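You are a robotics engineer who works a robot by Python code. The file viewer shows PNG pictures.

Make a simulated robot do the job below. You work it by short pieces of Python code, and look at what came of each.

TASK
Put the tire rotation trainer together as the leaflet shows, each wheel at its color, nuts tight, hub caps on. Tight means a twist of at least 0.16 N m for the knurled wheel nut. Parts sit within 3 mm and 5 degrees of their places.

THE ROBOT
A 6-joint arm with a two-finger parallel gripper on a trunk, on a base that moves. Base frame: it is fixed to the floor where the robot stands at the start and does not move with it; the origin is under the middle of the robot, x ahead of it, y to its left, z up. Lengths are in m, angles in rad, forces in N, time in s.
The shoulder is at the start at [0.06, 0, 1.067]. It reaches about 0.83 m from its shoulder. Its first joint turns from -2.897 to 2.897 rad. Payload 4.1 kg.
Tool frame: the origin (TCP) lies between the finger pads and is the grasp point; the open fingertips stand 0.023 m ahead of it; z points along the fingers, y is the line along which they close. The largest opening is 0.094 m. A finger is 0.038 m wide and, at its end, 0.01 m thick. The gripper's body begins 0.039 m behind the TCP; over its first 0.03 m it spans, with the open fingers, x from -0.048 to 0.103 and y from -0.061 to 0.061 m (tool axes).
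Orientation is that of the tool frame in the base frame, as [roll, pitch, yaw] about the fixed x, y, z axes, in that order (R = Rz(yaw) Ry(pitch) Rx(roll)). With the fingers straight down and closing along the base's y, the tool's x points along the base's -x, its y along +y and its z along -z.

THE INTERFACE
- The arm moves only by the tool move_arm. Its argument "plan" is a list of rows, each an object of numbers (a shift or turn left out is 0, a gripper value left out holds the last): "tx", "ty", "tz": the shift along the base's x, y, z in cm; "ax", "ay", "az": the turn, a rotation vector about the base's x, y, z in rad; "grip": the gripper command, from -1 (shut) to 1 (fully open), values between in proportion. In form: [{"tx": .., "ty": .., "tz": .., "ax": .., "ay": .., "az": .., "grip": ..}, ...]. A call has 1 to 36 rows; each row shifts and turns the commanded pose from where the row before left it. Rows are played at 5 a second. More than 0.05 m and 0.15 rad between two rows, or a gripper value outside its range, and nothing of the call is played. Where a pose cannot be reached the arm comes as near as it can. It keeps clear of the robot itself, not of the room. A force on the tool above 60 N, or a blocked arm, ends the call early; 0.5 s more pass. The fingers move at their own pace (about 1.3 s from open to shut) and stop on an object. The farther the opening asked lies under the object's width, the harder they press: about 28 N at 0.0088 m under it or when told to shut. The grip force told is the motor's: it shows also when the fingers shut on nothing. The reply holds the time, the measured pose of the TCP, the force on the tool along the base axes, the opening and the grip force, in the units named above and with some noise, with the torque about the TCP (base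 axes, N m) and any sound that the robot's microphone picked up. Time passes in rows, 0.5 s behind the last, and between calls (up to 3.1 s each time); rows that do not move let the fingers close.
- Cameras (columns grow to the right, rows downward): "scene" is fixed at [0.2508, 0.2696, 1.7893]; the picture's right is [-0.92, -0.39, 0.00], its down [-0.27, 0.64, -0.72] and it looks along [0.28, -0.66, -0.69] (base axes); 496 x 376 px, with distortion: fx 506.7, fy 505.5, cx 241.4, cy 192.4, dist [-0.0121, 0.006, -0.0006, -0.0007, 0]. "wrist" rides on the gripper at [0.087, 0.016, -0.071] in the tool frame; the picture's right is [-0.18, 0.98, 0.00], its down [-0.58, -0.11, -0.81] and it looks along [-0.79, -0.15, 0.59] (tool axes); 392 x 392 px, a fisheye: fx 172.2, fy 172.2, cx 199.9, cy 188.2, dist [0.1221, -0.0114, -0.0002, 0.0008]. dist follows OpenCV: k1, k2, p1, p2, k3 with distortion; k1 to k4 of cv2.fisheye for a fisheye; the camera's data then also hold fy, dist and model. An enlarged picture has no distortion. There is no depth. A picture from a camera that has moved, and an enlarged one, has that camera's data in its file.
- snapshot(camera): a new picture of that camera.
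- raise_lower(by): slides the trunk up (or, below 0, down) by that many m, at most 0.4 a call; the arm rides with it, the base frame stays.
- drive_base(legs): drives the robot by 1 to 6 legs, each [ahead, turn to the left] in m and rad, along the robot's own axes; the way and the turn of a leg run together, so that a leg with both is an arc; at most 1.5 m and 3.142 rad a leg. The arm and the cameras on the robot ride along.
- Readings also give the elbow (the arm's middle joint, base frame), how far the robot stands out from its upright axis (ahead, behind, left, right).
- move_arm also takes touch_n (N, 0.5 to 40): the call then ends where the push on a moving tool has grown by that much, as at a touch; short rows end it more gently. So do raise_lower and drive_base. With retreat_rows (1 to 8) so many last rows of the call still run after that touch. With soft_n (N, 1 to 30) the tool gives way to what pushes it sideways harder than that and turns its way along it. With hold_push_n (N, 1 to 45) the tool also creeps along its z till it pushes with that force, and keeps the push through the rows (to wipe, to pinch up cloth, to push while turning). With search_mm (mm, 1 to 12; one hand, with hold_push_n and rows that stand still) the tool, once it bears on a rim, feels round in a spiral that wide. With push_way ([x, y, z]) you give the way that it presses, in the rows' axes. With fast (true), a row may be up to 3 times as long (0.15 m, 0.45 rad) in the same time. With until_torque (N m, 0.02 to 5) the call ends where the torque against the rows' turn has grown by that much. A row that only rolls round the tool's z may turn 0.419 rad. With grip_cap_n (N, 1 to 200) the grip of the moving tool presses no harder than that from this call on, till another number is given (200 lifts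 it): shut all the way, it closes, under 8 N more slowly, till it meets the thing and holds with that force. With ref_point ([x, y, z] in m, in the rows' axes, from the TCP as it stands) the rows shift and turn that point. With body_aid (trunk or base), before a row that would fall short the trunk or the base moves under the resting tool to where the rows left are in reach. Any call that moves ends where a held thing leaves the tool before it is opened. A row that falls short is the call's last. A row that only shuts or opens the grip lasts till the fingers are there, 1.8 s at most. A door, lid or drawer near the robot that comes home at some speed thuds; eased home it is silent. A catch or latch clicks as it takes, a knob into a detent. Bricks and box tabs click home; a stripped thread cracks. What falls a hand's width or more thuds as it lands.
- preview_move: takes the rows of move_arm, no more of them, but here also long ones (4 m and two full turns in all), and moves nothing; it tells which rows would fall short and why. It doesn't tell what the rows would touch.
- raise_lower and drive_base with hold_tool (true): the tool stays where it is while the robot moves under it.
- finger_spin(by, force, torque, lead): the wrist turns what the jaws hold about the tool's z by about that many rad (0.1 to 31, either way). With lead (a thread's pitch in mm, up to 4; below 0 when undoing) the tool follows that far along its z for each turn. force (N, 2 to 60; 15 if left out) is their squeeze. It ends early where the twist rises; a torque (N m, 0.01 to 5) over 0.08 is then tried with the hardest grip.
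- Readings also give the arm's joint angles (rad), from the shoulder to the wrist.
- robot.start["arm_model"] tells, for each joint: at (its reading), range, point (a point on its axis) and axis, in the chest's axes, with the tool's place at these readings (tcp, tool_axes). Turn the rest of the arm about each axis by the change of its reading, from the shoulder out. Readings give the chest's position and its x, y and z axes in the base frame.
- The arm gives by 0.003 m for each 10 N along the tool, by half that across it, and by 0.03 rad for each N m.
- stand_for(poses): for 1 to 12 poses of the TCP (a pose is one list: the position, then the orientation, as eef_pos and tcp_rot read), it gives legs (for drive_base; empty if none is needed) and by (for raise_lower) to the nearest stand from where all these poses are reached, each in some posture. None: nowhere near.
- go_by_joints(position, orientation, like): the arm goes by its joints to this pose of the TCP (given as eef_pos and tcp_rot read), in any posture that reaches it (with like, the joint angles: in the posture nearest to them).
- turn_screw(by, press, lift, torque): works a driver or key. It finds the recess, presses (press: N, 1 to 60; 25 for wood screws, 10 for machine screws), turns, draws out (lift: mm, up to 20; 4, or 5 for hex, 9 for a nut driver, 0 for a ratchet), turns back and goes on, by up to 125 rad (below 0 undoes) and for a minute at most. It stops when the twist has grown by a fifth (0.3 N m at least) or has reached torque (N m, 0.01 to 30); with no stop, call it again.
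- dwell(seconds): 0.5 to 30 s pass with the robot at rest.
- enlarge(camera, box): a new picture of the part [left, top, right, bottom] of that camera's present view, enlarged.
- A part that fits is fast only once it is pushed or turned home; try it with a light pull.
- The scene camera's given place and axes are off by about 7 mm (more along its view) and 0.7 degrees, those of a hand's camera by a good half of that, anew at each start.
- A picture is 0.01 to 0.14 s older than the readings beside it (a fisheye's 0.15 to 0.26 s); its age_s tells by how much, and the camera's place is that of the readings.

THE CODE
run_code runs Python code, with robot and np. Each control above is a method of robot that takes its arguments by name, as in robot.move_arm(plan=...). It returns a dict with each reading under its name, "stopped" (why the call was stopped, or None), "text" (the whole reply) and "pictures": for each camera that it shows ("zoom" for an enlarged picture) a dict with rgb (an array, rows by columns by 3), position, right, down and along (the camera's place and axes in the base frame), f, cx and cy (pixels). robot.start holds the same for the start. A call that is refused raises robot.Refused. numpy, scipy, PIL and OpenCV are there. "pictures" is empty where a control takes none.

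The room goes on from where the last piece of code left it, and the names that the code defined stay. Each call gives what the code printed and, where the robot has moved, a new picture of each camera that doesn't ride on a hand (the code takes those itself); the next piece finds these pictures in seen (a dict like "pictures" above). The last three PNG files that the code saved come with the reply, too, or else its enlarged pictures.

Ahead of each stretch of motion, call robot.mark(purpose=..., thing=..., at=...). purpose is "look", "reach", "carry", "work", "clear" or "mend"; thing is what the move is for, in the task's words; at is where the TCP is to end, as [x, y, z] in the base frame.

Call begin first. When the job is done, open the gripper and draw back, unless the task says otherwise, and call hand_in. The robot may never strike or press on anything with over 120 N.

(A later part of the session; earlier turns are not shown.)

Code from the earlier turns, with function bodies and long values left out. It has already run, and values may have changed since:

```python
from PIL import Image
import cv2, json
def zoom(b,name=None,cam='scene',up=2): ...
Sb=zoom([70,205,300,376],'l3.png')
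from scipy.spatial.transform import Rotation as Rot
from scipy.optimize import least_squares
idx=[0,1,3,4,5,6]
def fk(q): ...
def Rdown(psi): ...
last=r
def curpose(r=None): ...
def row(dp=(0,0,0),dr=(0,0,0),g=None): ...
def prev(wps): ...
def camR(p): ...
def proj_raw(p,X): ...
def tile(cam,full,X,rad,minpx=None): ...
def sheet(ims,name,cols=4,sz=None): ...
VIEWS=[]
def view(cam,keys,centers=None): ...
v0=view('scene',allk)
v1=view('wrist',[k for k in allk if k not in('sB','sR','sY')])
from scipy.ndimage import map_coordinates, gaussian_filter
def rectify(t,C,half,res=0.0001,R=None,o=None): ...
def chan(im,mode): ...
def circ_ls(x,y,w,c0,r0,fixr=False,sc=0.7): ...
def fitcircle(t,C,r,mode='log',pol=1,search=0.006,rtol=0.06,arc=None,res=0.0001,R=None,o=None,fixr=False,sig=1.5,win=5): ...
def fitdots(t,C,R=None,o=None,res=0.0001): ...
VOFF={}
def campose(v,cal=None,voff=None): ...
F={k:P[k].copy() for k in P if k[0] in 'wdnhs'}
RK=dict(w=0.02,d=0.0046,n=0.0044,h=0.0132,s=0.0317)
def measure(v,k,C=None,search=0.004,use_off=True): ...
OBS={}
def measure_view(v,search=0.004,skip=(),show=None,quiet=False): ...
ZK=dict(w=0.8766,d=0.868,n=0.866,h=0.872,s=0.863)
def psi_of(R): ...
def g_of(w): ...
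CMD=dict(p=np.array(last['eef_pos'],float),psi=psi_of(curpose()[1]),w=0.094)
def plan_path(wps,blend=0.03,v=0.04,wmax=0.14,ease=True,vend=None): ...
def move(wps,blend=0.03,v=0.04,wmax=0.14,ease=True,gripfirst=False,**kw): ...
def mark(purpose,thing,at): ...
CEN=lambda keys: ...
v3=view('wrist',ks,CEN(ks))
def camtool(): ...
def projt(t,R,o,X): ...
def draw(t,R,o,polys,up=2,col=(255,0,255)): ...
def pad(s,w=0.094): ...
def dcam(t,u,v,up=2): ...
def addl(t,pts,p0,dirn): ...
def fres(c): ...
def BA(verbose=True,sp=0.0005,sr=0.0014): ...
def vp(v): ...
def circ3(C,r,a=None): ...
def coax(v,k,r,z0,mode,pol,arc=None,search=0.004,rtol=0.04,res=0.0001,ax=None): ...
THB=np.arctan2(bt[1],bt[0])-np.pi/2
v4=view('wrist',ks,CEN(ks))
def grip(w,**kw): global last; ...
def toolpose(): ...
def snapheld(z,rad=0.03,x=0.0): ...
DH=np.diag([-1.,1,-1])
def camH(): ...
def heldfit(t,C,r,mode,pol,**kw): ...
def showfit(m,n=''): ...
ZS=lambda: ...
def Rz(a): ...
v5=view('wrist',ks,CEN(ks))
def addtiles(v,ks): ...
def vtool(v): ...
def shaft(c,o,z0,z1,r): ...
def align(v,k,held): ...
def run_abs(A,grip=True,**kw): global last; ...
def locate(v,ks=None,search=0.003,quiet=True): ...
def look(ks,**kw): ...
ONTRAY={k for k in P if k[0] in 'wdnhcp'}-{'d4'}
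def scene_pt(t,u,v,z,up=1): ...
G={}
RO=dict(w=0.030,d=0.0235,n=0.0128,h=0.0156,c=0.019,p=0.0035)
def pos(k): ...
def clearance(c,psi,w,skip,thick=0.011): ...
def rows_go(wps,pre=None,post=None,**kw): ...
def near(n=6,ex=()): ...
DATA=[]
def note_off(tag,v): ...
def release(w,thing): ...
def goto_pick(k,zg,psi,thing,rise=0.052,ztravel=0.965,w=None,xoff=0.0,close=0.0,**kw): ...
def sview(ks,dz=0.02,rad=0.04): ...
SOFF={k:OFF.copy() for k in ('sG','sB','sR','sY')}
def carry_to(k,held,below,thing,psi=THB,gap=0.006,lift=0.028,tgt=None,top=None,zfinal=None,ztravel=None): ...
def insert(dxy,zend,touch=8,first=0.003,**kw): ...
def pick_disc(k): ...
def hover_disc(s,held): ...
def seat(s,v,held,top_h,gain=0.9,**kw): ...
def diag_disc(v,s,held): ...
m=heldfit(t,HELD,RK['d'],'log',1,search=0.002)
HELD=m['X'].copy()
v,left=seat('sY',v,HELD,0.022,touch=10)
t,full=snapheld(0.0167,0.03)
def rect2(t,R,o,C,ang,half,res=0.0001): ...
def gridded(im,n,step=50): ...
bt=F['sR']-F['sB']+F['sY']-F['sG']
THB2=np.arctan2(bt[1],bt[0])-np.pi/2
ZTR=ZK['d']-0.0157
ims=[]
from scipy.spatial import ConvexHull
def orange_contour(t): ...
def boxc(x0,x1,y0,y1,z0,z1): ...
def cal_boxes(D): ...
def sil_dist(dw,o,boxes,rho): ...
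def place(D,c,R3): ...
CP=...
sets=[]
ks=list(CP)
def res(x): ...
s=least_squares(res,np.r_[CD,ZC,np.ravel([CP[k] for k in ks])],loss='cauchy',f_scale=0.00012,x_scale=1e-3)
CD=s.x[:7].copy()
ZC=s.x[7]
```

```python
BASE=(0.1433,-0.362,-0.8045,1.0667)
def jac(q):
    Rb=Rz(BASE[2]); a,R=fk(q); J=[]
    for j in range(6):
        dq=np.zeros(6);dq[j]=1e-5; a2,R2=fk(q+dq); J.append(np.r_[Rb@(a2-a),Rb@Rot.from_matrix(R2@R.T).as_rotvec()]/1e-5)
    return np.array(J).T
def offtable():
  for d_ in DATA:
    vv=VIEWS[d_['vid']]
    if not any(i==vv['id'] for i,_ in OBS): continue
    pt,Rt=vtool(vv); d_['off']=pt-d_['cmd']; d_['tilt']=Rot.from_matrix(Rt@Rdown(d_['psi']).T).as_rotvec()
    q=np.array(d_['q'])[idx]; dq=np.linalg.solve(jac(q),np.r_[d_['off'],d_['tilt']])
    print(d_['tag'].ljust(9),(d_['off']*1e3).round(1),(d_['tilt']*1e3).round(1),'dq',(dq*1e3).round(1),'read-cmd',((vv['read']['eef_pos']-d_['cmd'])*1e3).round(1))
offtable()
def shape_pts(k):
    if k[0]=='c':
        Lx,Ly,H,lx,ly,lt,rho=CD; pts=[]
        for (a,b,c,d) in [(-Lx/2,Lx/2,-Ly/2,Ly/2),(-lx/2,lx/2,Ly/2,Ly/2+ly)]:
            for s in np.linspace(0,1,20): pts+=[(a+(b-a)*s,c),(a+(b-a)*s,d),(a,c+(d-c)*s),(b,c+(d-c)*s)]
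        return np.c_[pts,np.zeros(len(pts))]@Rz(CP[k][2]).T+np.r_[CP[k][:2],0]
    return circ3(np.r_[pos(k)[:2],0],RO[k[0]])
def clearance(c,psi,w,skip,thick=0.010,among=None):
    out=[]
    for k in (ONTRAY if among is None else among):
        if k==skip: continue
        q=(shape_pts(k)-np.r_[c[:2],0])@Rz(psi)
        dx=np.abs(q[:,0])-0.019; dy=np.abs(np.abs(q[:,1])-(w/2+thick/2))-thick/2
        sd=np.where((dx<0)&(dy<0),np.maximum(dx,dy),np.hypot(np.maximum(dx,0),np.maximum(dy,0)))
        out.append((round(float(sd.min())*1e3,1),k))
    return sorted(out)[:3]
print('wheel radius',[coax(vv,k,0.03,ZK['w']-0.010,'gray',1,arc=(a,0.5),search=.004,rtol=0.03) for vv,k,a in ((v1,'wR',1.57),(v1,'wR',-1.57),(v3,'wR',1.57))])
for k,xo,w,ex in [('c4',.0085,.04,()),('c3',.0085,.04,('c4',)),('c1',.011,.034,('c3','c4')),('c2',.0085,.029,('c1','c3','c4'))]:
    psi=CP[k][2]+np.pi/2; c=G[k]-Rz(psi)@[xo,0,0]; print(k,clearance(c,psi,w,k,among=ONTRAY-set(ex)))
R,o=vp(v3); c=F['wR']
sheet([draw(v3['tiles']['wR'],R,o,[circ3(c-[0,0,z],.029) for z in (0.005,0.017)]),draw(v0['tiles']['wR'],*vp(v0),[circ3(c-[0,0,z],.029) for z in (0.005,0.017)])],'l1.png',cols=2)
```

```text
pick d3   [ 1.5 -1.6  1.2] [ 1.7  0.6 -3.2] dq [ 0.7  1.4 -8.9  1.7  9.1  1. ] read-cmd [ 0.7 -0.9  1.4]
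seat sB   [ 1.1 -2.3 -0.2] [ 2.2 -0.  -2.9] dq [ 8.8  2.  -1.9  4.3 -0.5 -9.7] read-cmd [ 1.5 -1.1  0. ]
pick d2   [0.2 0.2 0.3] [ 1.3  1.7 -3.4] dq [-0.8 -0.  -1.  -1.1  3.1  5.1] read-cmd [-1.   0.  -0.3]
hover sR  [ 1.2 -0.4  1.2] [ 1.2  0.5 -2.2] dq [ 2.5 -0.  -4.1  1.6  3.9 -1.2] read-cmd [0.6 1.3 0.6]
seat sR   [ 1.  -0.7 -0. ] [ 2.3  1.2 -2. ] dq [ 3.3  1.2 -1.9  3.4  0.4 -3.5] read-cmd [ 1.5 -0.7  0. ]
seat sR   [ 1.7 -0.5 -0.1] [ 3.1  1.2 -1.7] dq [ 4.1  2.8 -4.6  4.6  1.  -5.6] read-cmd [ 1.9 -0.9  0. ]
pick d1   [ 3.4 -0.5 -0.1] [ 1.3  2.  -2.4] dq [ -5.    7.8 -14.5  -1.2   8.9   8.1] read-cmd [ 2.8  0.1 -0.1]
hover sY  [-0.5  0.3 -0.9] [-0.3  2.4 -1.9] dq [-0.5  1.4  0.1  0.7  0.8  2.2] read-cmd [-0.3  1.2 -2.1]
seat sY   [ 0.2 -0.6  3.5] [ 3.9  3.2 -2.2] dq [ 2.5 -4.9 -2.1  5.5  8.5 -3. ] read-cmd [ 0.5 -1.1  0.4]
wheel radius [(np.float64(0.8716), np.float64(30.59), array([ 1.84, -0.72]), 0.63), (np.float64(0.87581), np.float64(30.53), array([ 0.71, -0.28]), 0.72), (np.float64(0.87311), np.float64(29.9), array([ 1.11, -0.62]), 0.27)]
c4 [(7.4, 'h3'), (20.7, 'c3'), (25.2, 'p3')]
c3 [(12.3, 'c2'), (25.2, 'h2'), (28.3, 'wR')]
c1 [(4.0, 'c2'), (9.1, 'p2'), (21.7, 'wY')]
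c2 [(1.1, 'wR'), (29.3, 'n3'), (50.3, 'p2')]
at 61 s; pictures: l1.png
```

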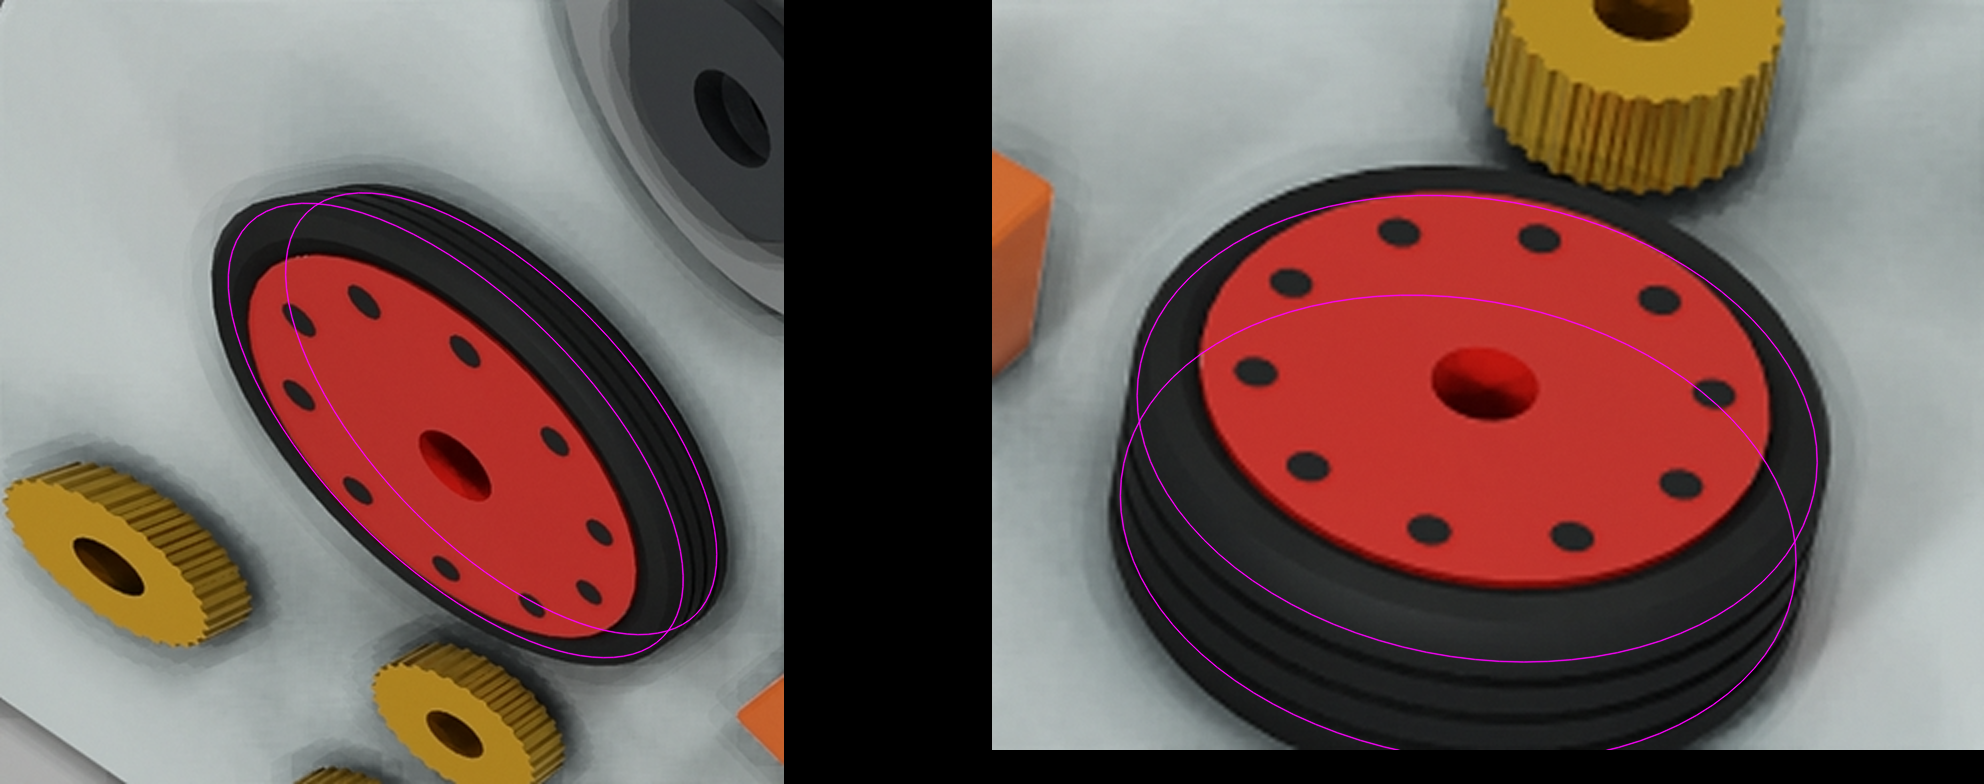

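```python
OFF=np.array([0.0011,-0.0008,0.0004])
def fitcal(t,R,o,c,yaw,free_z=False,tilt=False,gate=0.0025):
    uv,d=orange_contour(t); dw=d@R.T; x=np.r_[c,yaw,0,0]
    def model(x): return place(CD,x[:3],Rot.from_rotvec([x[4],x[5],0]).as_matrix()@Rz(x[3]))
    for g,fs in ((gate,0.0006),(0.0007,0.00012)):
        ok=np.abs(sil_dist(dw,o,model(x),CD[6]))<g
        s=least_squares(lambda y:np.r_[sil_dist(dw[ok],o,model(y),CD[6])/fs,(y[2]-c[2])/(0.003 if free_z else 1e-5),y[4:]/(0.05 if tilt else 1e-5)],x,loss='cauchy' if True else 'linear',x_scale=1e-3) if (free_z and tilt) else \
          least_squares(lambda y:sil_dist(dw[ok],o,model(np.r_[y[:2],y[2] if free_z else c[2],y[3],0,0]),CD[6])/fs,x[:4],loss='cauchy',x_scale=1e-3)
        x=s.x if len(s.x)==6 else np.r_[s.x[:2],s.x[2] if free_z else c[2],s.x[3],0,0]
    e=sil_dist(dw,o,model(x),CD[6]); vis=t['rgb'].copy()
    for q,ee in zip(uv,e): cv2.circle(vis,(int(round(q[0])),int(round(q[1]))),1,(255,0,255) if abs(ee)<0.0003 else (0,255,255),-1)
    return x,(np.abs(e)<0.0003).sum(),vis
def heldcal(guess,zh):
    t,full=snapheld(-zh+0.008,0.028,x=-guess[0]); R,o=camH()
    x,n,vis=fitcal(t,R,o,np.r_[guess[:2],zh],-np.pi/2); x2,n2,_=fitcal(t,R,o,x[:3],x[3],free_z=True)
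    print('held',(x[:3]*1e3).round(2),round(np.degrees(x[3])+90,2),n,'| free z',(x2[:3]*1e3).round(2),round(np.degrees(x2[3])+90,2),n2)
    return x,x2,vis
release(0.040,'brake disc')
k='c4'; psi=CP[k][2]+np.pi/2
goto_pick(k,ZC+0.011,psi,'caliper',xoff=-0.0085); ONTRAY.discard(k)
v=look(near()); note_off('pick '+k,v); pt,Rt=vtool(v)
ex=DH@Rt.T@(G[k]-pt); print('expected',ex*1e3)
x,x2,vis=heldcal(ex,ex[2]); sheet([vis],'l1.png',sz=700)
Image.fromarray(v['full']['rgb']).resize((784,784),Image.LANCZOS).save('l2.png')
sv=sview(['sY','sR','sB','sG'])
for s_ in sv['tiles']:
    z=coax(sv,s_,0.012,ZS()+0.022,'log',1,arc=(0,1.6),search=0.002); print(s_,'hub top over board',round(z[0]-ZS(),4),z[1:])
sheet(list(sv['tiles'].values()),'l3.png',cols=4)
```

```text
t=61.9 grip pos=[0.7339, -0.1902, 0.9047] F=[-0.2, 0.6, 2.6] T=[-0.03, 0.0, 0.03] w=0.0398 gf=0.1 stop=None []
t=66.6 rows=19 pos=[ 0.5018 -0.608   0.8896] -cmd=[2.8 1.  1.4] rot=[-0.  8. -1.] F=[-0.3, -0.5, -0.4] T=[-0.01, 0.03, 0.0] w=0.025 gf=27.9
  vis [ 0.5014 -0.6094  0.89  ] -cmd [ 2.47 -0.42  1.8 ] -read [-0.36 -1.39  0.36] tilt [-2.1  7.4 -4.3] ['h3', 'h2', 'h4', 'h1'] cost 2.5
expected [  7.5909   0.998  -12.3677]
held [  7.85  -0.26 -12.37] 0.41 225 | free z [  7.42  -0.1  -11.9 ] 0.42 222
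sY hub top over board 0.0222 (np.float64(11.94), array([-0.22, -0.24]), 0.7)
sR hub top over board 0.0224 (np.float64(11.95), array([-0.4 , -0.34]), 0.65)
sB hub top over board 0.0206 (np.float64(11.98), array([-0.02, -0.01]), 0.66)
sG hub top over board 0.022 (np.float64(12.0), array([0.35, 0.21]), 0.71)
at 67 s; pictures: scene, l1.png, l2.png, l3.png
```

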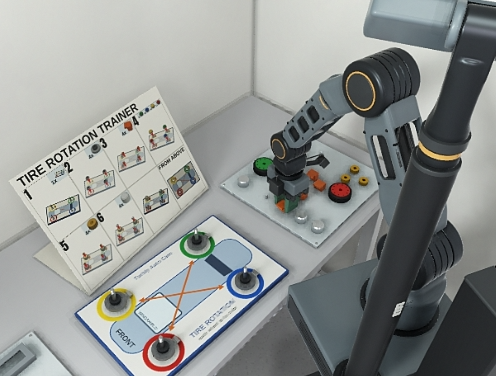

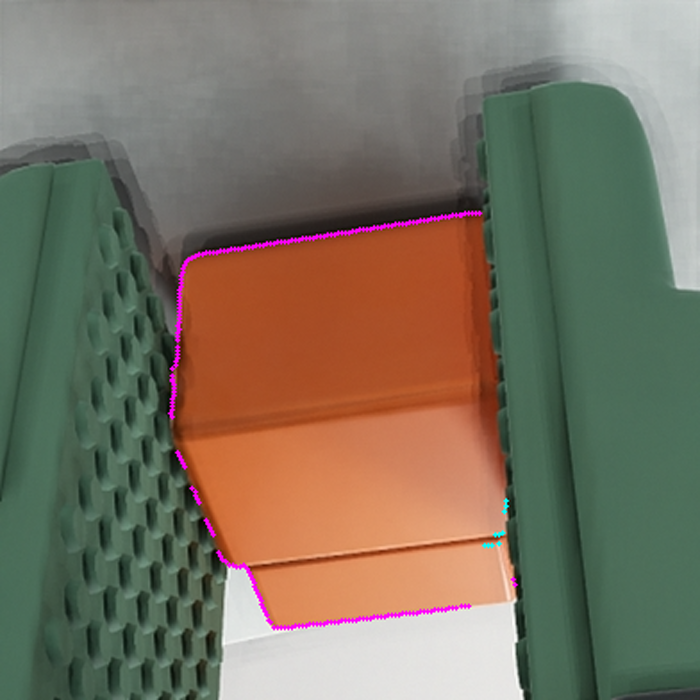

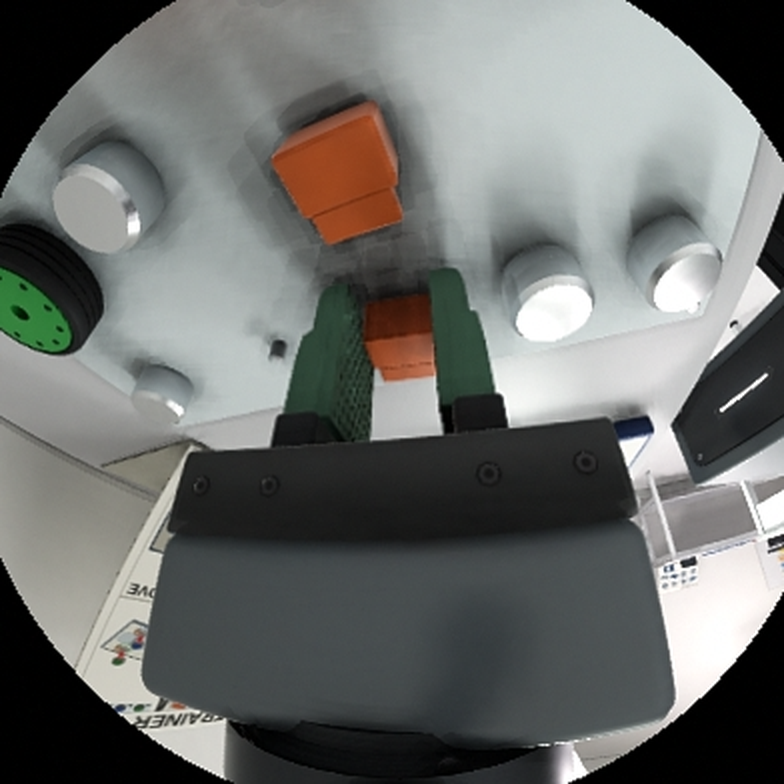

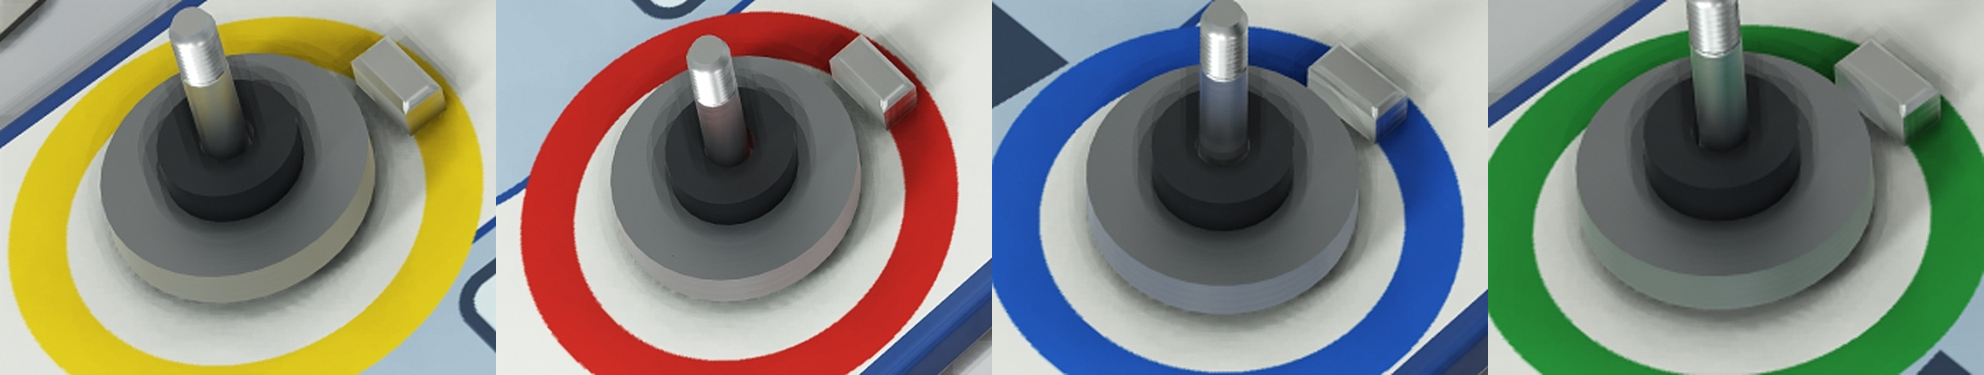

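```python
LUG=0.0337
def lug(s): return F[s]+Rz(THB2)@[0,-LUG,0]
def lugpoly(s):
    c=lug(s); Rr=Rz(THB2); out=[]
    for hx,hy,z in ((.008,.004,0),(.008,.004,.007),(.007,.003,.008)):
        out.append(np.array([[hx,hy,z],[-hx,hy,z],[-hx,-hy,z],[hx,-hy,z],[hx,hy,z]])@Rr.T+c)
    return out
def cal_hover(s,x,ztravel=None):
    psi=THB2-x[3]+0.003; below=-x[2]+CD[2]
    carry_to(s,x[:3],below,'caliper',psi=psi,gap=0.0,tgt=lug(s),top=ZS()+0.0175,zfinal=ZS()+below,ztravel=ztravel,lift=0.022)
    v=look(near()); note_off('hover '+s,v)
    xx,x2,vis=heldcal(x[:3],x[2]); 
    pt,Rt=vtool(v); w=pt+Rt@DH@(xx[:3]-[0,0,CD[2]]); yaw=psi_of(Rt)+xx[3]
    print('to lug',(lug(s)-w)*1e3,'yaw err',np.degrees(THB2-yaw))
    t=tile('wrist',v['full'],lug(s)+[0,0,.012],0.026); R,o=vp(v)
    sheet([cv2.resize(vis,None,fx=2,fy=2),draw(t,R,o,lugpoly(s))],'l1.png',cols=2)
    return v,xx,(lug(s)-w),THB2-yaw
HC=x.copy(); HC[2]=-0.0122
for s_ in SOFF: SOFF[s_]=OFF.copy()
v,HC,dv,dy=cal_hover('sG',HC,ztravel=0.945)
ims=[]
for vv,k in ((v5,'sG'),(VIEWS[10+1],'sB'),(VIEWS[14],'sR'),(VIEWS[18],'sY')):
    R,o=vp(vv); im=draw(vv['tiles'][k],R,o,lugpoly(k),up=5); uv=(projt(vv['tiles'][k],R,o,lug(k)+[0,0,.004])[0]*5).astype(int)
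    x0=int(np.clip(uv[0]-220,0,im.shape[1]-440)); y0=int(np.clip(uv[1]-220,0,im.shape[0]-440)); ims.append(im[y0:y0+440,x0:x0+440])
sheet(ims,'l2.png',cols=4)
```

```text
t=68.9 rows=9 pos=[ 0.6333 -0.4429  0.9177] -cmd=[ 1.3 -2.7  0.9] rot=[ 2. 10. -5.] F=[-0.2, 0.6, -1.7] T=[0.03, -0.01, 0.02] w=0.025 gf=29.0
  vis [ 0.6343 -0.443   0.917 ] -cmd [ 2.31 -2.81  0.24] -read [ 0.98 -0.09 -0.7 ] tilt [ 1.1  8.2 -6.9] ['sB'] cost 1.0
held [  7.7   -0.05 -12.2 ] 0.46 152 | free z [  6.99   0.2  -11.47] 0.09 152
to lug [ -0.7473   2.0668 -17.3263] yaw err 0.17759963150131897
at 69 s; pictures: scene, l1.png, l2.png
```

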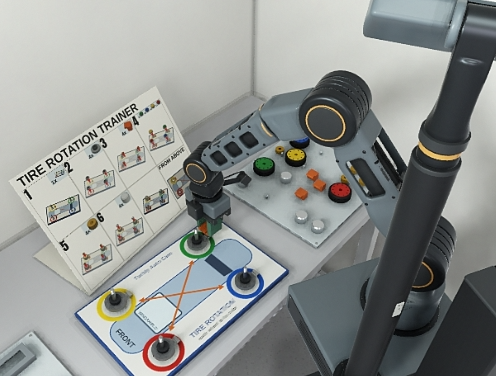

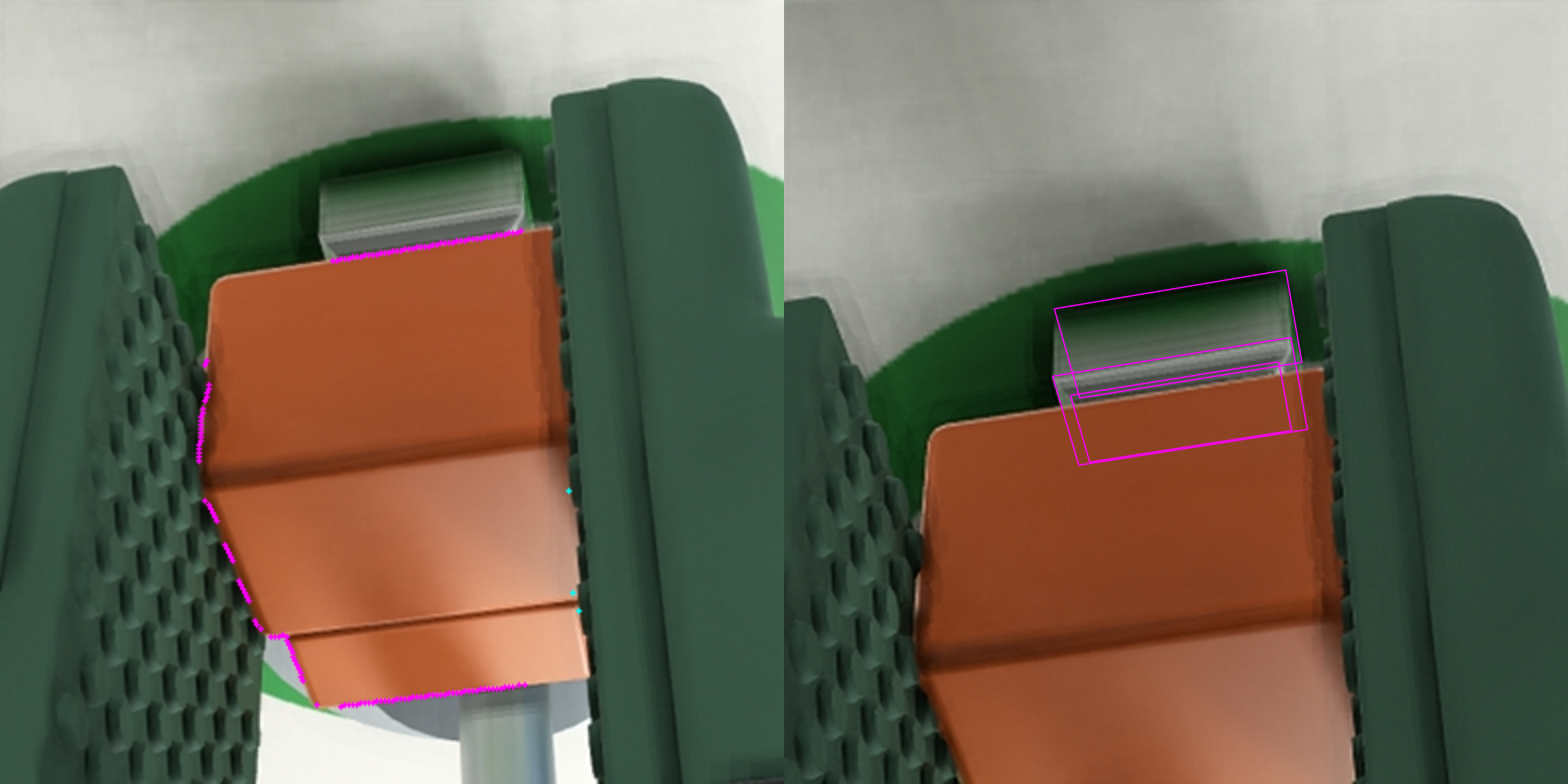

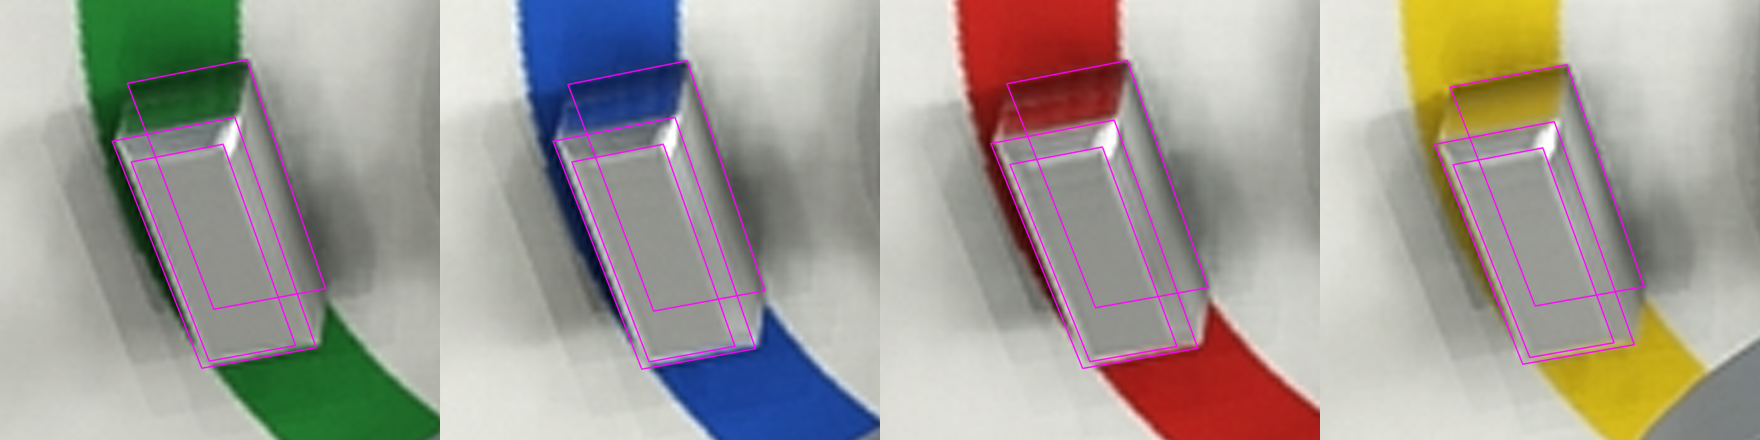

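```python
LUG=0.0335
def ring_outer(v,s,search=0.002):
    R,o=vp(v); t=tile('wrist',v['full'],F[s],0.048)
    return fitcircle(t,F[s],RO_OUT,'sat',-1,search=search,rtol=0,fixr=True,R=R,o=o,res=0.0002)
m=fitcircle(v5['tiles']['sG'],F['sG'],0.041,'sat',-1,search=0.001,rtol=0.02,R=vp(v5)[0],o=vp(v5)[1],res=0.0002); RO_OUT=m['r']; print(RO_OUT,(m['X']-F['sG'])*1e3)
m=ring_outer(v,'sG'); print('outer ring',(m['X']-F['sG'])*1e3,m['inl'])
def cal_state(s,x):
    v=look(near()); pt,Rt=vtool(v); xx,x2,vis=heldcal(x[:3],x[2])
    w=pt+Rt@DH@(xx[:3]-[0,0,CD[2]]); dv=lug(s)-w; print('to lug',dv*1e3,'yaw err',np.degrees(THB2-psi_of(Rt)-xx[3]))
    return v,xx,dv,vis
pt,Rt=vtool(v); w=pt+Rt@DH@(HC[:3]-[0,0,CD[2]]); dv=lug('sG')-w
insert(dv[:2]*0.9,CMD['p'][2]+dv[2]-0.004,touch=10,first=0.002)
v,xx,dv,vis=cal_state('sG',HC); note_off('seat sG',v)
sheet([vis],'l1.png',sz=600); S=zoom([175,215,230,260],'l2.png')
```

```text
0.041042615530238406 [ 0.031  -0.0377  0.    ]
outer ring [0.1442 0.0247 0.    ] 0.375
t=70.7 rows=2 pos=[ 0.6319 -0.4395  0.9001] -cmd=[ 0.5 -1.3  0. ] rot=[-1.  9. -5.] F=[-0.6, -0.4, 1.2] T=[-0.02, -0.01, 0.03] w=0.025 gf=27.7
    ['heard: snap', "stopped in row 2: the force on the tool changed by as much as was asked; the commanded pose now lies on the row's line, as far along as the tool got"]
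  vis [ 0.6336 -0.4406  0.9001] -cmd [ 2.25 -2.4  -0.  ] -read [ 1.7  -1.05 -0.  ] tilt [-2.4  8.  -5.8] ['sB'] cost 3.0
held [  7.72  -0.15 -12.2 ] 0.36 182 | free z [  7.12   0.07 -11.53] 0.32 182
to lug [-0.1064 -0.0608 -0.3968] yaw err 0.20650252526133886
at 71 s; pictures: scene, l1.png, l2.png
```

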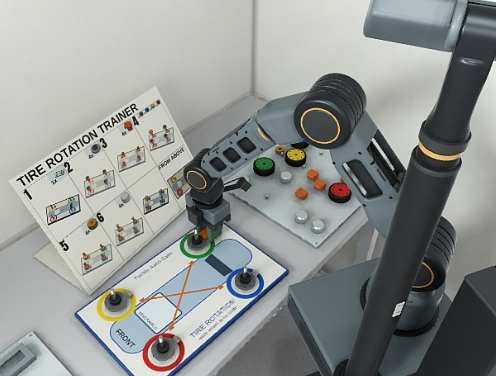

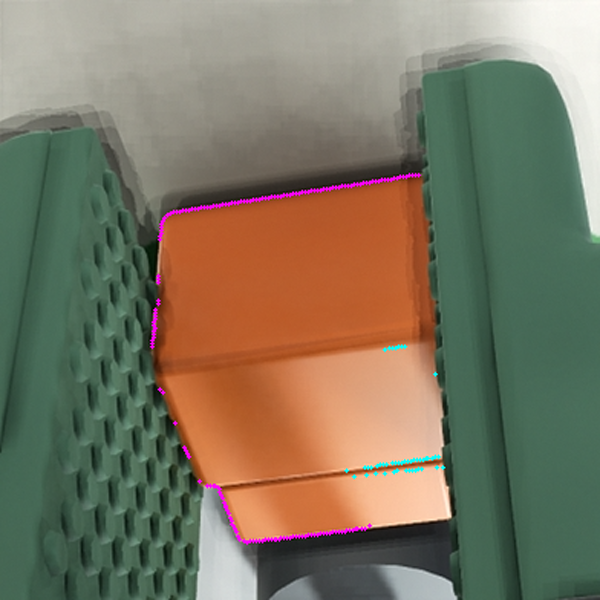

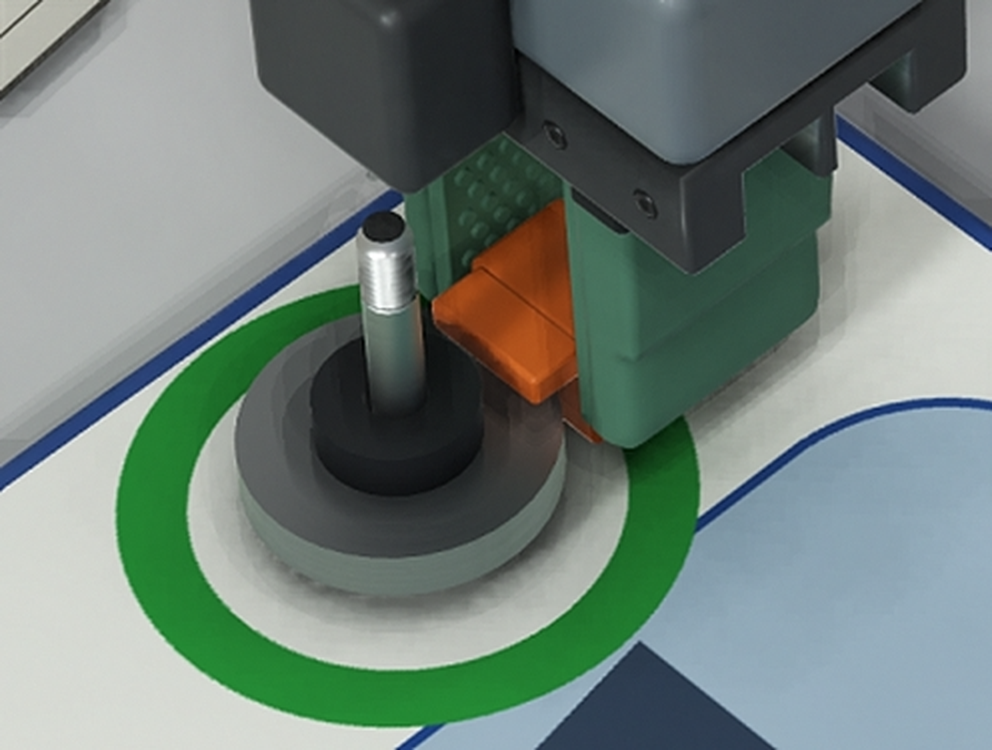

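```python
def tug(thing,dz=0.002,n=4):
    mark('work',thing,CMD['p'])
    p=CMD['p'].copy()
    return run_abs(np.array([[*(p+[0,0,dz*(i+1)/2]),CMD['psi'],CMD['w']] for i in range(2)]),touch_n=n)
tug('caliper')
v,xx,dv,vis=cal_state('sG',HC); sheet([vis],'l1.png',sz=500)
```

```text
t=71.9 rows=2 pos=[ 0.6319 -0.4396  0.9001] -cmd=[ 0.5 -1.4  0. ] rot=[-1.  9. -5.] F=[-0.9, -1.1, 0.1] T=[-0.02, -0.06, -0.03] w=0.025 gf=28.3
    ["stopped in row 2: the force on the tool changed by as much as was asked; the commanded pose now lies on the row's line, as far along as the tool got"]
  vis [ 0.6336 -0.4406  0.9001] -cmd [ 2.22 -2.41 -0.  ] -read [ 1.68 -0.96 -0.  ] tilt [-2.3  7.9 -5.8] ['sB'] cost 3.1
held [  7.72  -0.13 -12.2 ] 0.32 188 | free z [  7.12   0.08 -11.53] 0.28 188
to lug [-0.0681 -0.0621 -0.3962] yaw err 0.2488682991866234
at 72 s; pictures: scene, l1.png
```

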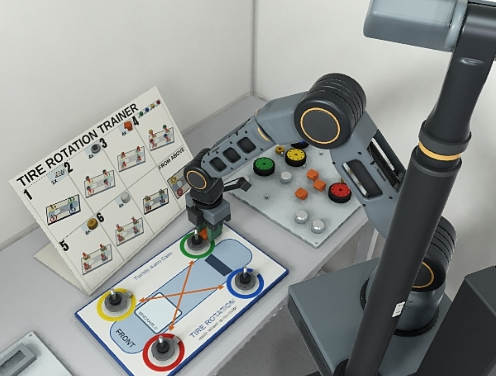

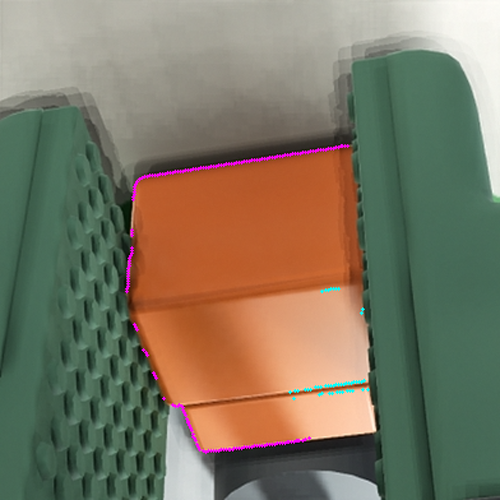

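```python
def finish_cal_pick(k):
    ONTRAY.discard(k)
    v=look(near()); note_off('pick '+k,v); pt,Rt=vtool(v)
    ex=DH@Rt.T@(G[k]-pt); print('expected',ex*1e3)
    x,x2,vis=heldcal(ex,ex[2]); assert 0.023<last['grip_width']<0.027
    return x,vis
OFF=np.array([0.0022,-0.001,0.0012])
release(0.040,'caliper')
k='c3'; psi=CP[k][2]+np.pi/2
goto_pick(k,ZC+0.011,psi,'caliper',xoff=-0.0085,rise=0.018,ztravel=0.938)
HC,vis=finish_cal_pick(k); sheet([vis],'l2.png',sz=500)
SOFF['sB']=np.array([0.002,-0.0028,0.0005])
v,HC,dv,dy=cal_hover('sB',HC,ztravel=0.945)
```

```text
t=72.6 grip pos=[0.6321, -0.4395, 0.9] F=[0.1, 0.3, -0.1] T=[-0.01, 0.02, -0.04] w=0.0399 gf=0.1 stop=None []
t=76.1 rows=12 pos=[ 0.4718 -0.6708  0.8867] -cmd=[-1.  -0.2 -0.7] rot=[-3.  4. -3.] F=[-1.3, 0.1, 0.1] T=[0.03, 0.04, 0.01] w=0.0255 gf=27.6
  vis [ 0.4729 -0.6714  0.8873] -cmd [ 0.16 -0.78 -0.01] -read [ 1.12 -0.62  0.65] tilt [-3.6  5.1 -4.3] ['wR', 'h2', 'wG'] cost 3.3
expected [ 9.0136 -2.001  -9.7345]
held [ 9.03 -0.12 -9.73] 0.14 203 | free z [ 8.91 -0.07 -9.6 ] 0.13 202
t=78.7 rows=11 pos=[ 0.4865 -0.3834  0.9145] -cmd=[1.2 0.1 0.3] rot=[-2.  5. -4.] F=[0.2, 0.4, 0.7] T=[0.02, -0.01, 0.01] w=0.0255 gf=28.2
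no features
held [ 8.94 -0.1  -9.73] 0.3 222 | free z [ 8.28  0.14 -9.01] 0.23 220
to lug [  0.9039  -1.0604 -15.8951] yaw err 0.04898698377144772
at 79 s; pictures: scene, l2.png, l1.png
```

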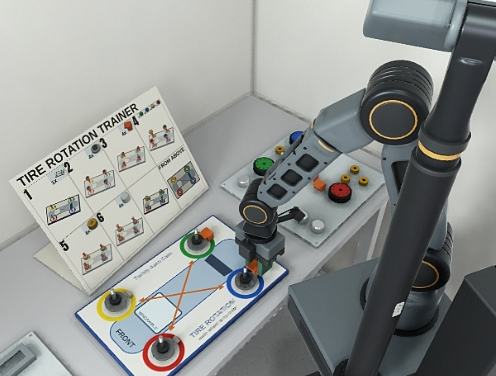

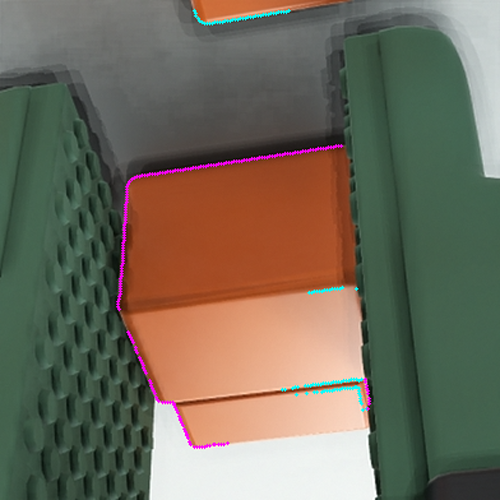

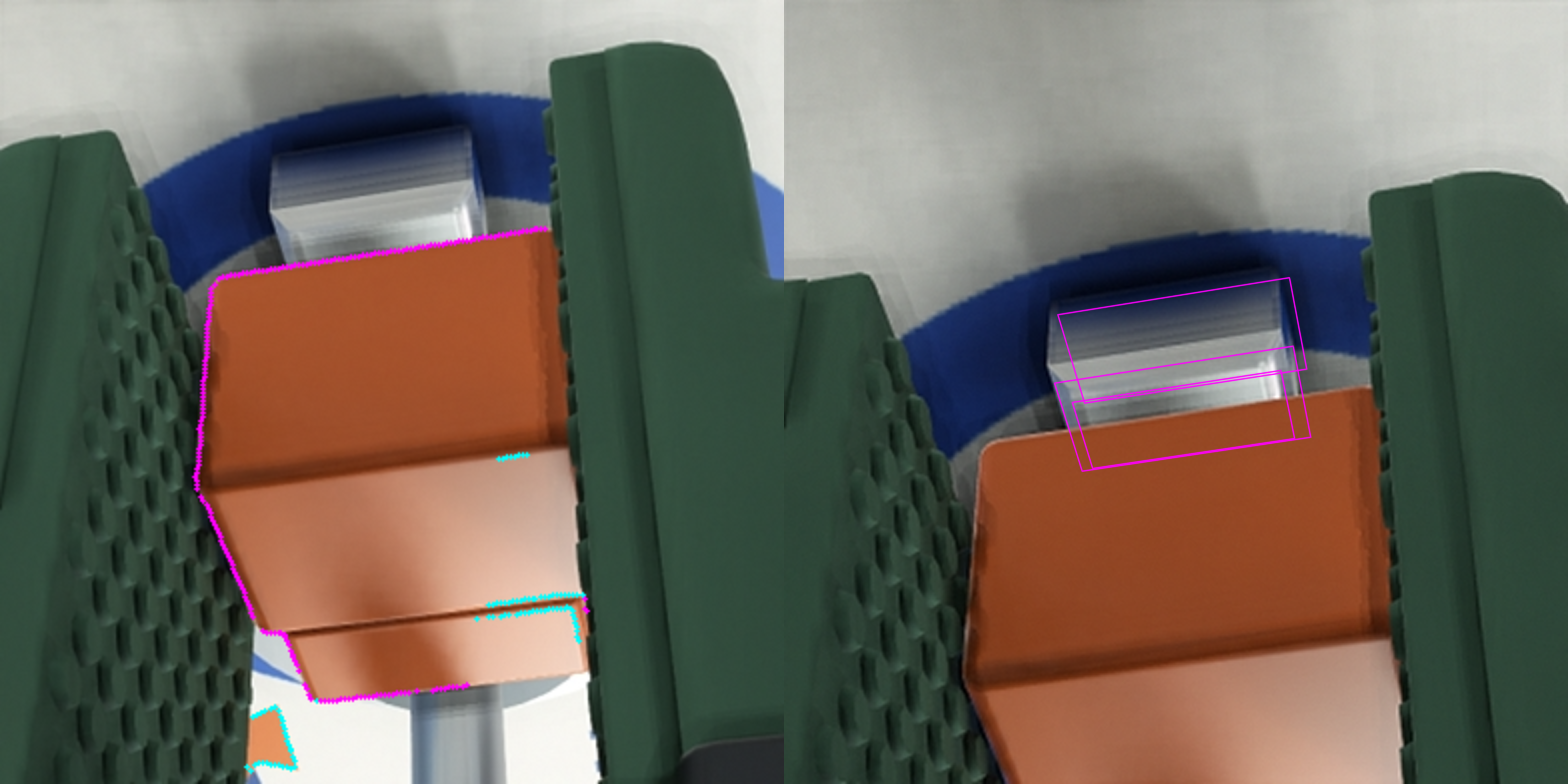

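```python
def build_edges():
    R,o=vp(v0); C=np.mean([F[s] for s in('sB','sG','sR','sY')],0); res=0.0005
    im,n=rect2(Sb,R,o,C,THB2,0.21,res); f=gaussian_filter(im.astype(np.float32),(1.2,1.2,0))
    I=f.min(2); gy,gx=np.gradient(I); mag=np.hypot(gx,gy)
    ed=cv2.Canny(np.clip(I,0,255).astype(np.uint8),40,90); ys,xs=np.nonzero(ed); E=[]; vis=im.copy(); used=set()
    for y,x in zip(ys,xs):
        if (y//5,x//5) in used or mag[y,x]<6: continue
        nx,ny=gx[y,x]/mag[y,x],gy[y,x]/mag[y,x]; d=np.arange(-2,2.01,.25)
        pr=map_coordinates(mag,[y+ny*d,x+nx*d],order=1); w=np.clip(pr-0.7*pr.max(),0,None); dd=(w*d).sum()/w.sum()
        l=np.array([(x+nx*dd-n)*res,-(y+ny*dd-n)*res,0])
        if abs(l[0])>0.118 or abs(l[1])>0.195: continue
        X=C+Rz(THB2)@l
        bad=False
        for s in('sB','sG','sR','sY'):
            a=F[s][:2]; b=(o+(F[s]+[0,0,.06]-o)*(ZS()-o[2])/(ZS()+.06-o[2]))[:2]; tt=np.clip((X[:2]-a)@(b-a)/((b-a)@(b-a)),0,1)
            if np.linalg.norm(X[:2]-a)<0.047 or np.linalg.norm(X[:2]-a-tt*(b-a))<0.008: bad=True
        # only long straight-ish edges (no lettering)
        tx,ty=-ny,nx; al=[(map_coordinates(gx,[[y+ty*k],[x+tx*k]],order=1)[0]*nx+map_coordinates(gy,[[y+ty*k],[x+tx*k]],order=1)[0]*ny)/mag[y,x] for k in(-9,-6,-3,3,6,9)]
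        if bad or min(al)<0.7: continue
        used.add((y//5,x//5)); E.append(np.r_[X,Rz(THB2)@[nx,-ny,0],0.4]); cv2.circle(vis,(x,y),1,(255,0,255),-1)
    for s in('sB','sG','sR','sY'):
        for r_,sg in((RK['s'],-1),(RO_OUT,1)):
            for a in np.linspace(0,2*np.pi,160,endpoint=False):
                u=np.array([np.cos(a),np.sin(a),0]); X=F[s]+r_*u
                q=Rz(THB2).T@(X-lug(s))
                if abs(q[0])<0.0095 and abs(q[1])<0.0055: continue
                E.append(np.r_[X,sg*u,1.0])
    Image.fromarray(vis).save('l3.png'); return np.array(E)
EDG=build_edges(); print(len(EDG))
STATE={s:dict(disc=True,cal=False,wheel=False,nut=False,cap=False) for s in('sB','sG','sR','sY')}; STATE['sG']['cal']=True
def occluded(X,o,pt,Rt,w,heldbox):
    S=np.linspace(0.0,0.98,70)[None,:,None]; Q=X[:,None]+(o-X)[:,None]*S; H=(Q-pt)@Rt@DH; x,y,z=H[...,0],np.abs(H[...,1]),H[...,2]; mg=0.002
    hid=((np.abs(x)<.019+mg)&(y>w/2-mg)&(y<w/2+.014+mg)&(z>-.023-mg)&(z<.04))|((np.abs(x)<.032)&(y<.075)&(z>.028))
    if heldbox is not None: hid|=(np.hypot(x-heldbox[0],y)<heldbox[1]+mg)&(z>heldbox[2]-mg)&(z<heldbox[3]+mg)
    hid=hid.any(1)
    Z=np.linspace(0.001,0.065,34); Q=X[:,None]+(o-X)[:,None]*(Z[None]/(o[2]-X[:,2:3]))[...,None]
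    for s,st in STATE.items():
        r=np.linalg.norm(Q[...,:2]-F[s][:2],axis=2); rr=np.where(Z<0.006,.016,np.where(Z<.015,.0245,np.where(Z<.023,.013,np.where(Z<.058,.005,0))))
        if st['wheel']: rr=np.where((Z>.021)&(Z<.045),.0315,rr)
        if st['nut']: rr=np.where(Z>=.045,.017,rr)
        hid|=(r<rr).any(1); q=(Q-lug(s))@Rz(THB2)
        if st['cal']: hid|=((np.abs(q[...,0])<.014)&(np.abs(q[...,1])<.010)&(q[...,2]<.021)).any(1)
        else: hid|=((np.abs(q[...,0])<.009)&(np.abs(q[...,1])<.005)&(q[...,2]<.009)).any(1)
    return hid
def lookB(s,heldbox=None,show=None):
    full=robot.snapshot(camera='wrist')['pictures']['wrist']
    v=dict(cam='wrist',full=full,tiles={},read={k:last[k] for k in last if k not in('pictures','text')},id=len(VIEWS)); VIEWS.append(v)
    for k in [s]+[k for k in STATE if k!=s]:
        uv=proj_raw(full,F[k])[0]
        if np.hypot(*(uv-[199.9,188.2]))<200 and np.linalg.norm(F[k]-full['position'])<0.33:
            t=tile('wrist',full,F[k],0.05)
            if t is not None: v['tiles'][k]=t
    for i,b in enumerate([[50,50,150,150],[150,10,250,110],[250,50,350,150],[30,130,130,230],[280,130,380,230]]):
        v['tiles']['x%d'%i]=robot.enlarge(camera='wrist',box=b)['pictures']['zoom']
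    return locB(v,heldbox,show)
def locB(v,heldbox=None,show=None):
    f=np.zeros(6); GI={k:gaussian_filter(t['rgb'].astype(np.float32).min(2),0.8) for k,t in v['tiles'].items()}
    for it,(win,fs) in enumerate(((0.003,0.0005),(0.0012,0.0002),(0.0006,0.0001))):
        VOFF[v['id']]=f; R,o=vp(v); pt,Rt=vtool(v); E=EDG[np.linalg.norm(EDG[:,:3]-o,axis=1)<0.33]; E=E[~occluded(E[:,:3],o,pt,Rt,v['read']['grip_width'],heldbox)]
        M=[]; taken=np.zeros(len(E),bool); d=np.linspace(-win,win,41); ims=[]
        for k,t in v['tiles'].items():
            Q=E[:,None,:3]+E[:,None,3:6]*d[None,:,None]; Xc=(Q-o)@R; z=np.maximum(Xc[...,2],1e-3); u=t['cx']+t['f']*Xc[...,0]/z; w=t['cy']+t['f']*Xc[...,1]/z
            ok=((u>3)&(u<388)&(w>3)&(w<388)).all(1)&~taken; taken|=ok
            if not ok.any(): continue
            pr=map_coordinates(GI[k],[w[ok],u[ok]],order=1); g=np.gradient(pr,axis=1); j=g.argmax(1); mx=g.max(1)
            wt=np.clip(g-0.5*mx[:,None],0,None)*(np.abs(np.arange(41)[None]-j[:,None])<14); dd=(wt*d).sum(1)/(wt.sum(1)+1e-9)
            good=(j>2)&(j<38)&((pr.max(1)-pr.min(1))>18)
            Ek=E[ok][good]; Xm=Ek[:,:3]+Ek[:,3:6]*dd[good,None]; dc=(Xm-o)@R; M.append(np.c_[Ek,dc/np.linalg.norm(dc,axis=1)[:,None]])
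            if it==2 and show:
                im=t['rgb'].copy()
                for q,e_ in zip(projt(t,R,o,Xm),dd[good]): cv2.circle(im,(int(q[0]),int(q[1])),1,(255,0,255) if abs(e_)<0.00025 else (0,255,255),-1)
                ims.append(im)
        M=np.concatenate(M); tang=np.cross(M[:,3:6],[0,0,1.])
        def er(f):
            R,o=campose(v,voff=f); n=np.cross(M[:,7:]@R.T,tang); return ((M[:,:3]-o)*n).sum(1)/np.linalg.norm(n,axis=1)
        def res(f):
            e=er(f)/fs; return np.r_[np.sign(e)*np.sqrt(np.log1p(e*e))*M[:,6]*0.5,f[:3]/0.0014,f[3:]/0.0008]
        s_=least_squares(res,f,x_scale=1e-3); f=s_.x
    VOFF[v['id']]=f; v['board']=True; pt,Rt=vtool(v); e=np.abs(er(f)); sd=np.sqrt(np.diag(np.linalg.inv(s_.jac.T@s_.jac)))
    print('  visB',pt,'-cmd',((pt-CMD['p'])*1e3).round(2),'-read',((pt-v['read']['eef_pos'])*1e3).round(1),'tilt',(Rot.from_matrix(Rt@Rdown(CMD['psi']).T).as_rotvec()*1e3).round(1),'n',len(e),int((e<0.0002).sum()),'sd',(sd*1e3).round(2))
    if show: sheet(ims,show,cols=4)
    return v
HB=lambda x:(x[0]+0.004,0.0185,x[2]-CD[2],x[2])
v=lookB('sB',HB(HC),show='l2.png')
def cal_err(v,s,xx):
    pt,Rt=vtool(v); w=pt+Rt@DH@(xx[:3]-[0,0,CD[2]]); dv=lug(s)-w; dy=THB2-psi_of(Rt)-xx[3]; print('to lug',dv*1e3,'yaw err',np.degrees(dy)); return dv,dy
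dv,dy=cal_err(v,'sB',HC)
t=tile('wrist',v['full'],lug('sB')+[0,0,.012],0.026); sheet([draw(t,*vp(v),lugpoly('sB'))],'l1.png')
```

```text
2309
  visB [ 0.4861 -0.3851  0.9149] -cmd [ 0.87 -1.57  0.74] -read [-0.4 -1.7  0.4] tilt [-1.   6.1 -6.1] n 205 165 sd [1.2  1.12 0.78 0.29 0.21 0.32]
to lug [  1.3107  -1.102  -17.7151] yaw err 0.01872261494493909
at 79 s; pictures: l3.png, l2.png, l1.png
```

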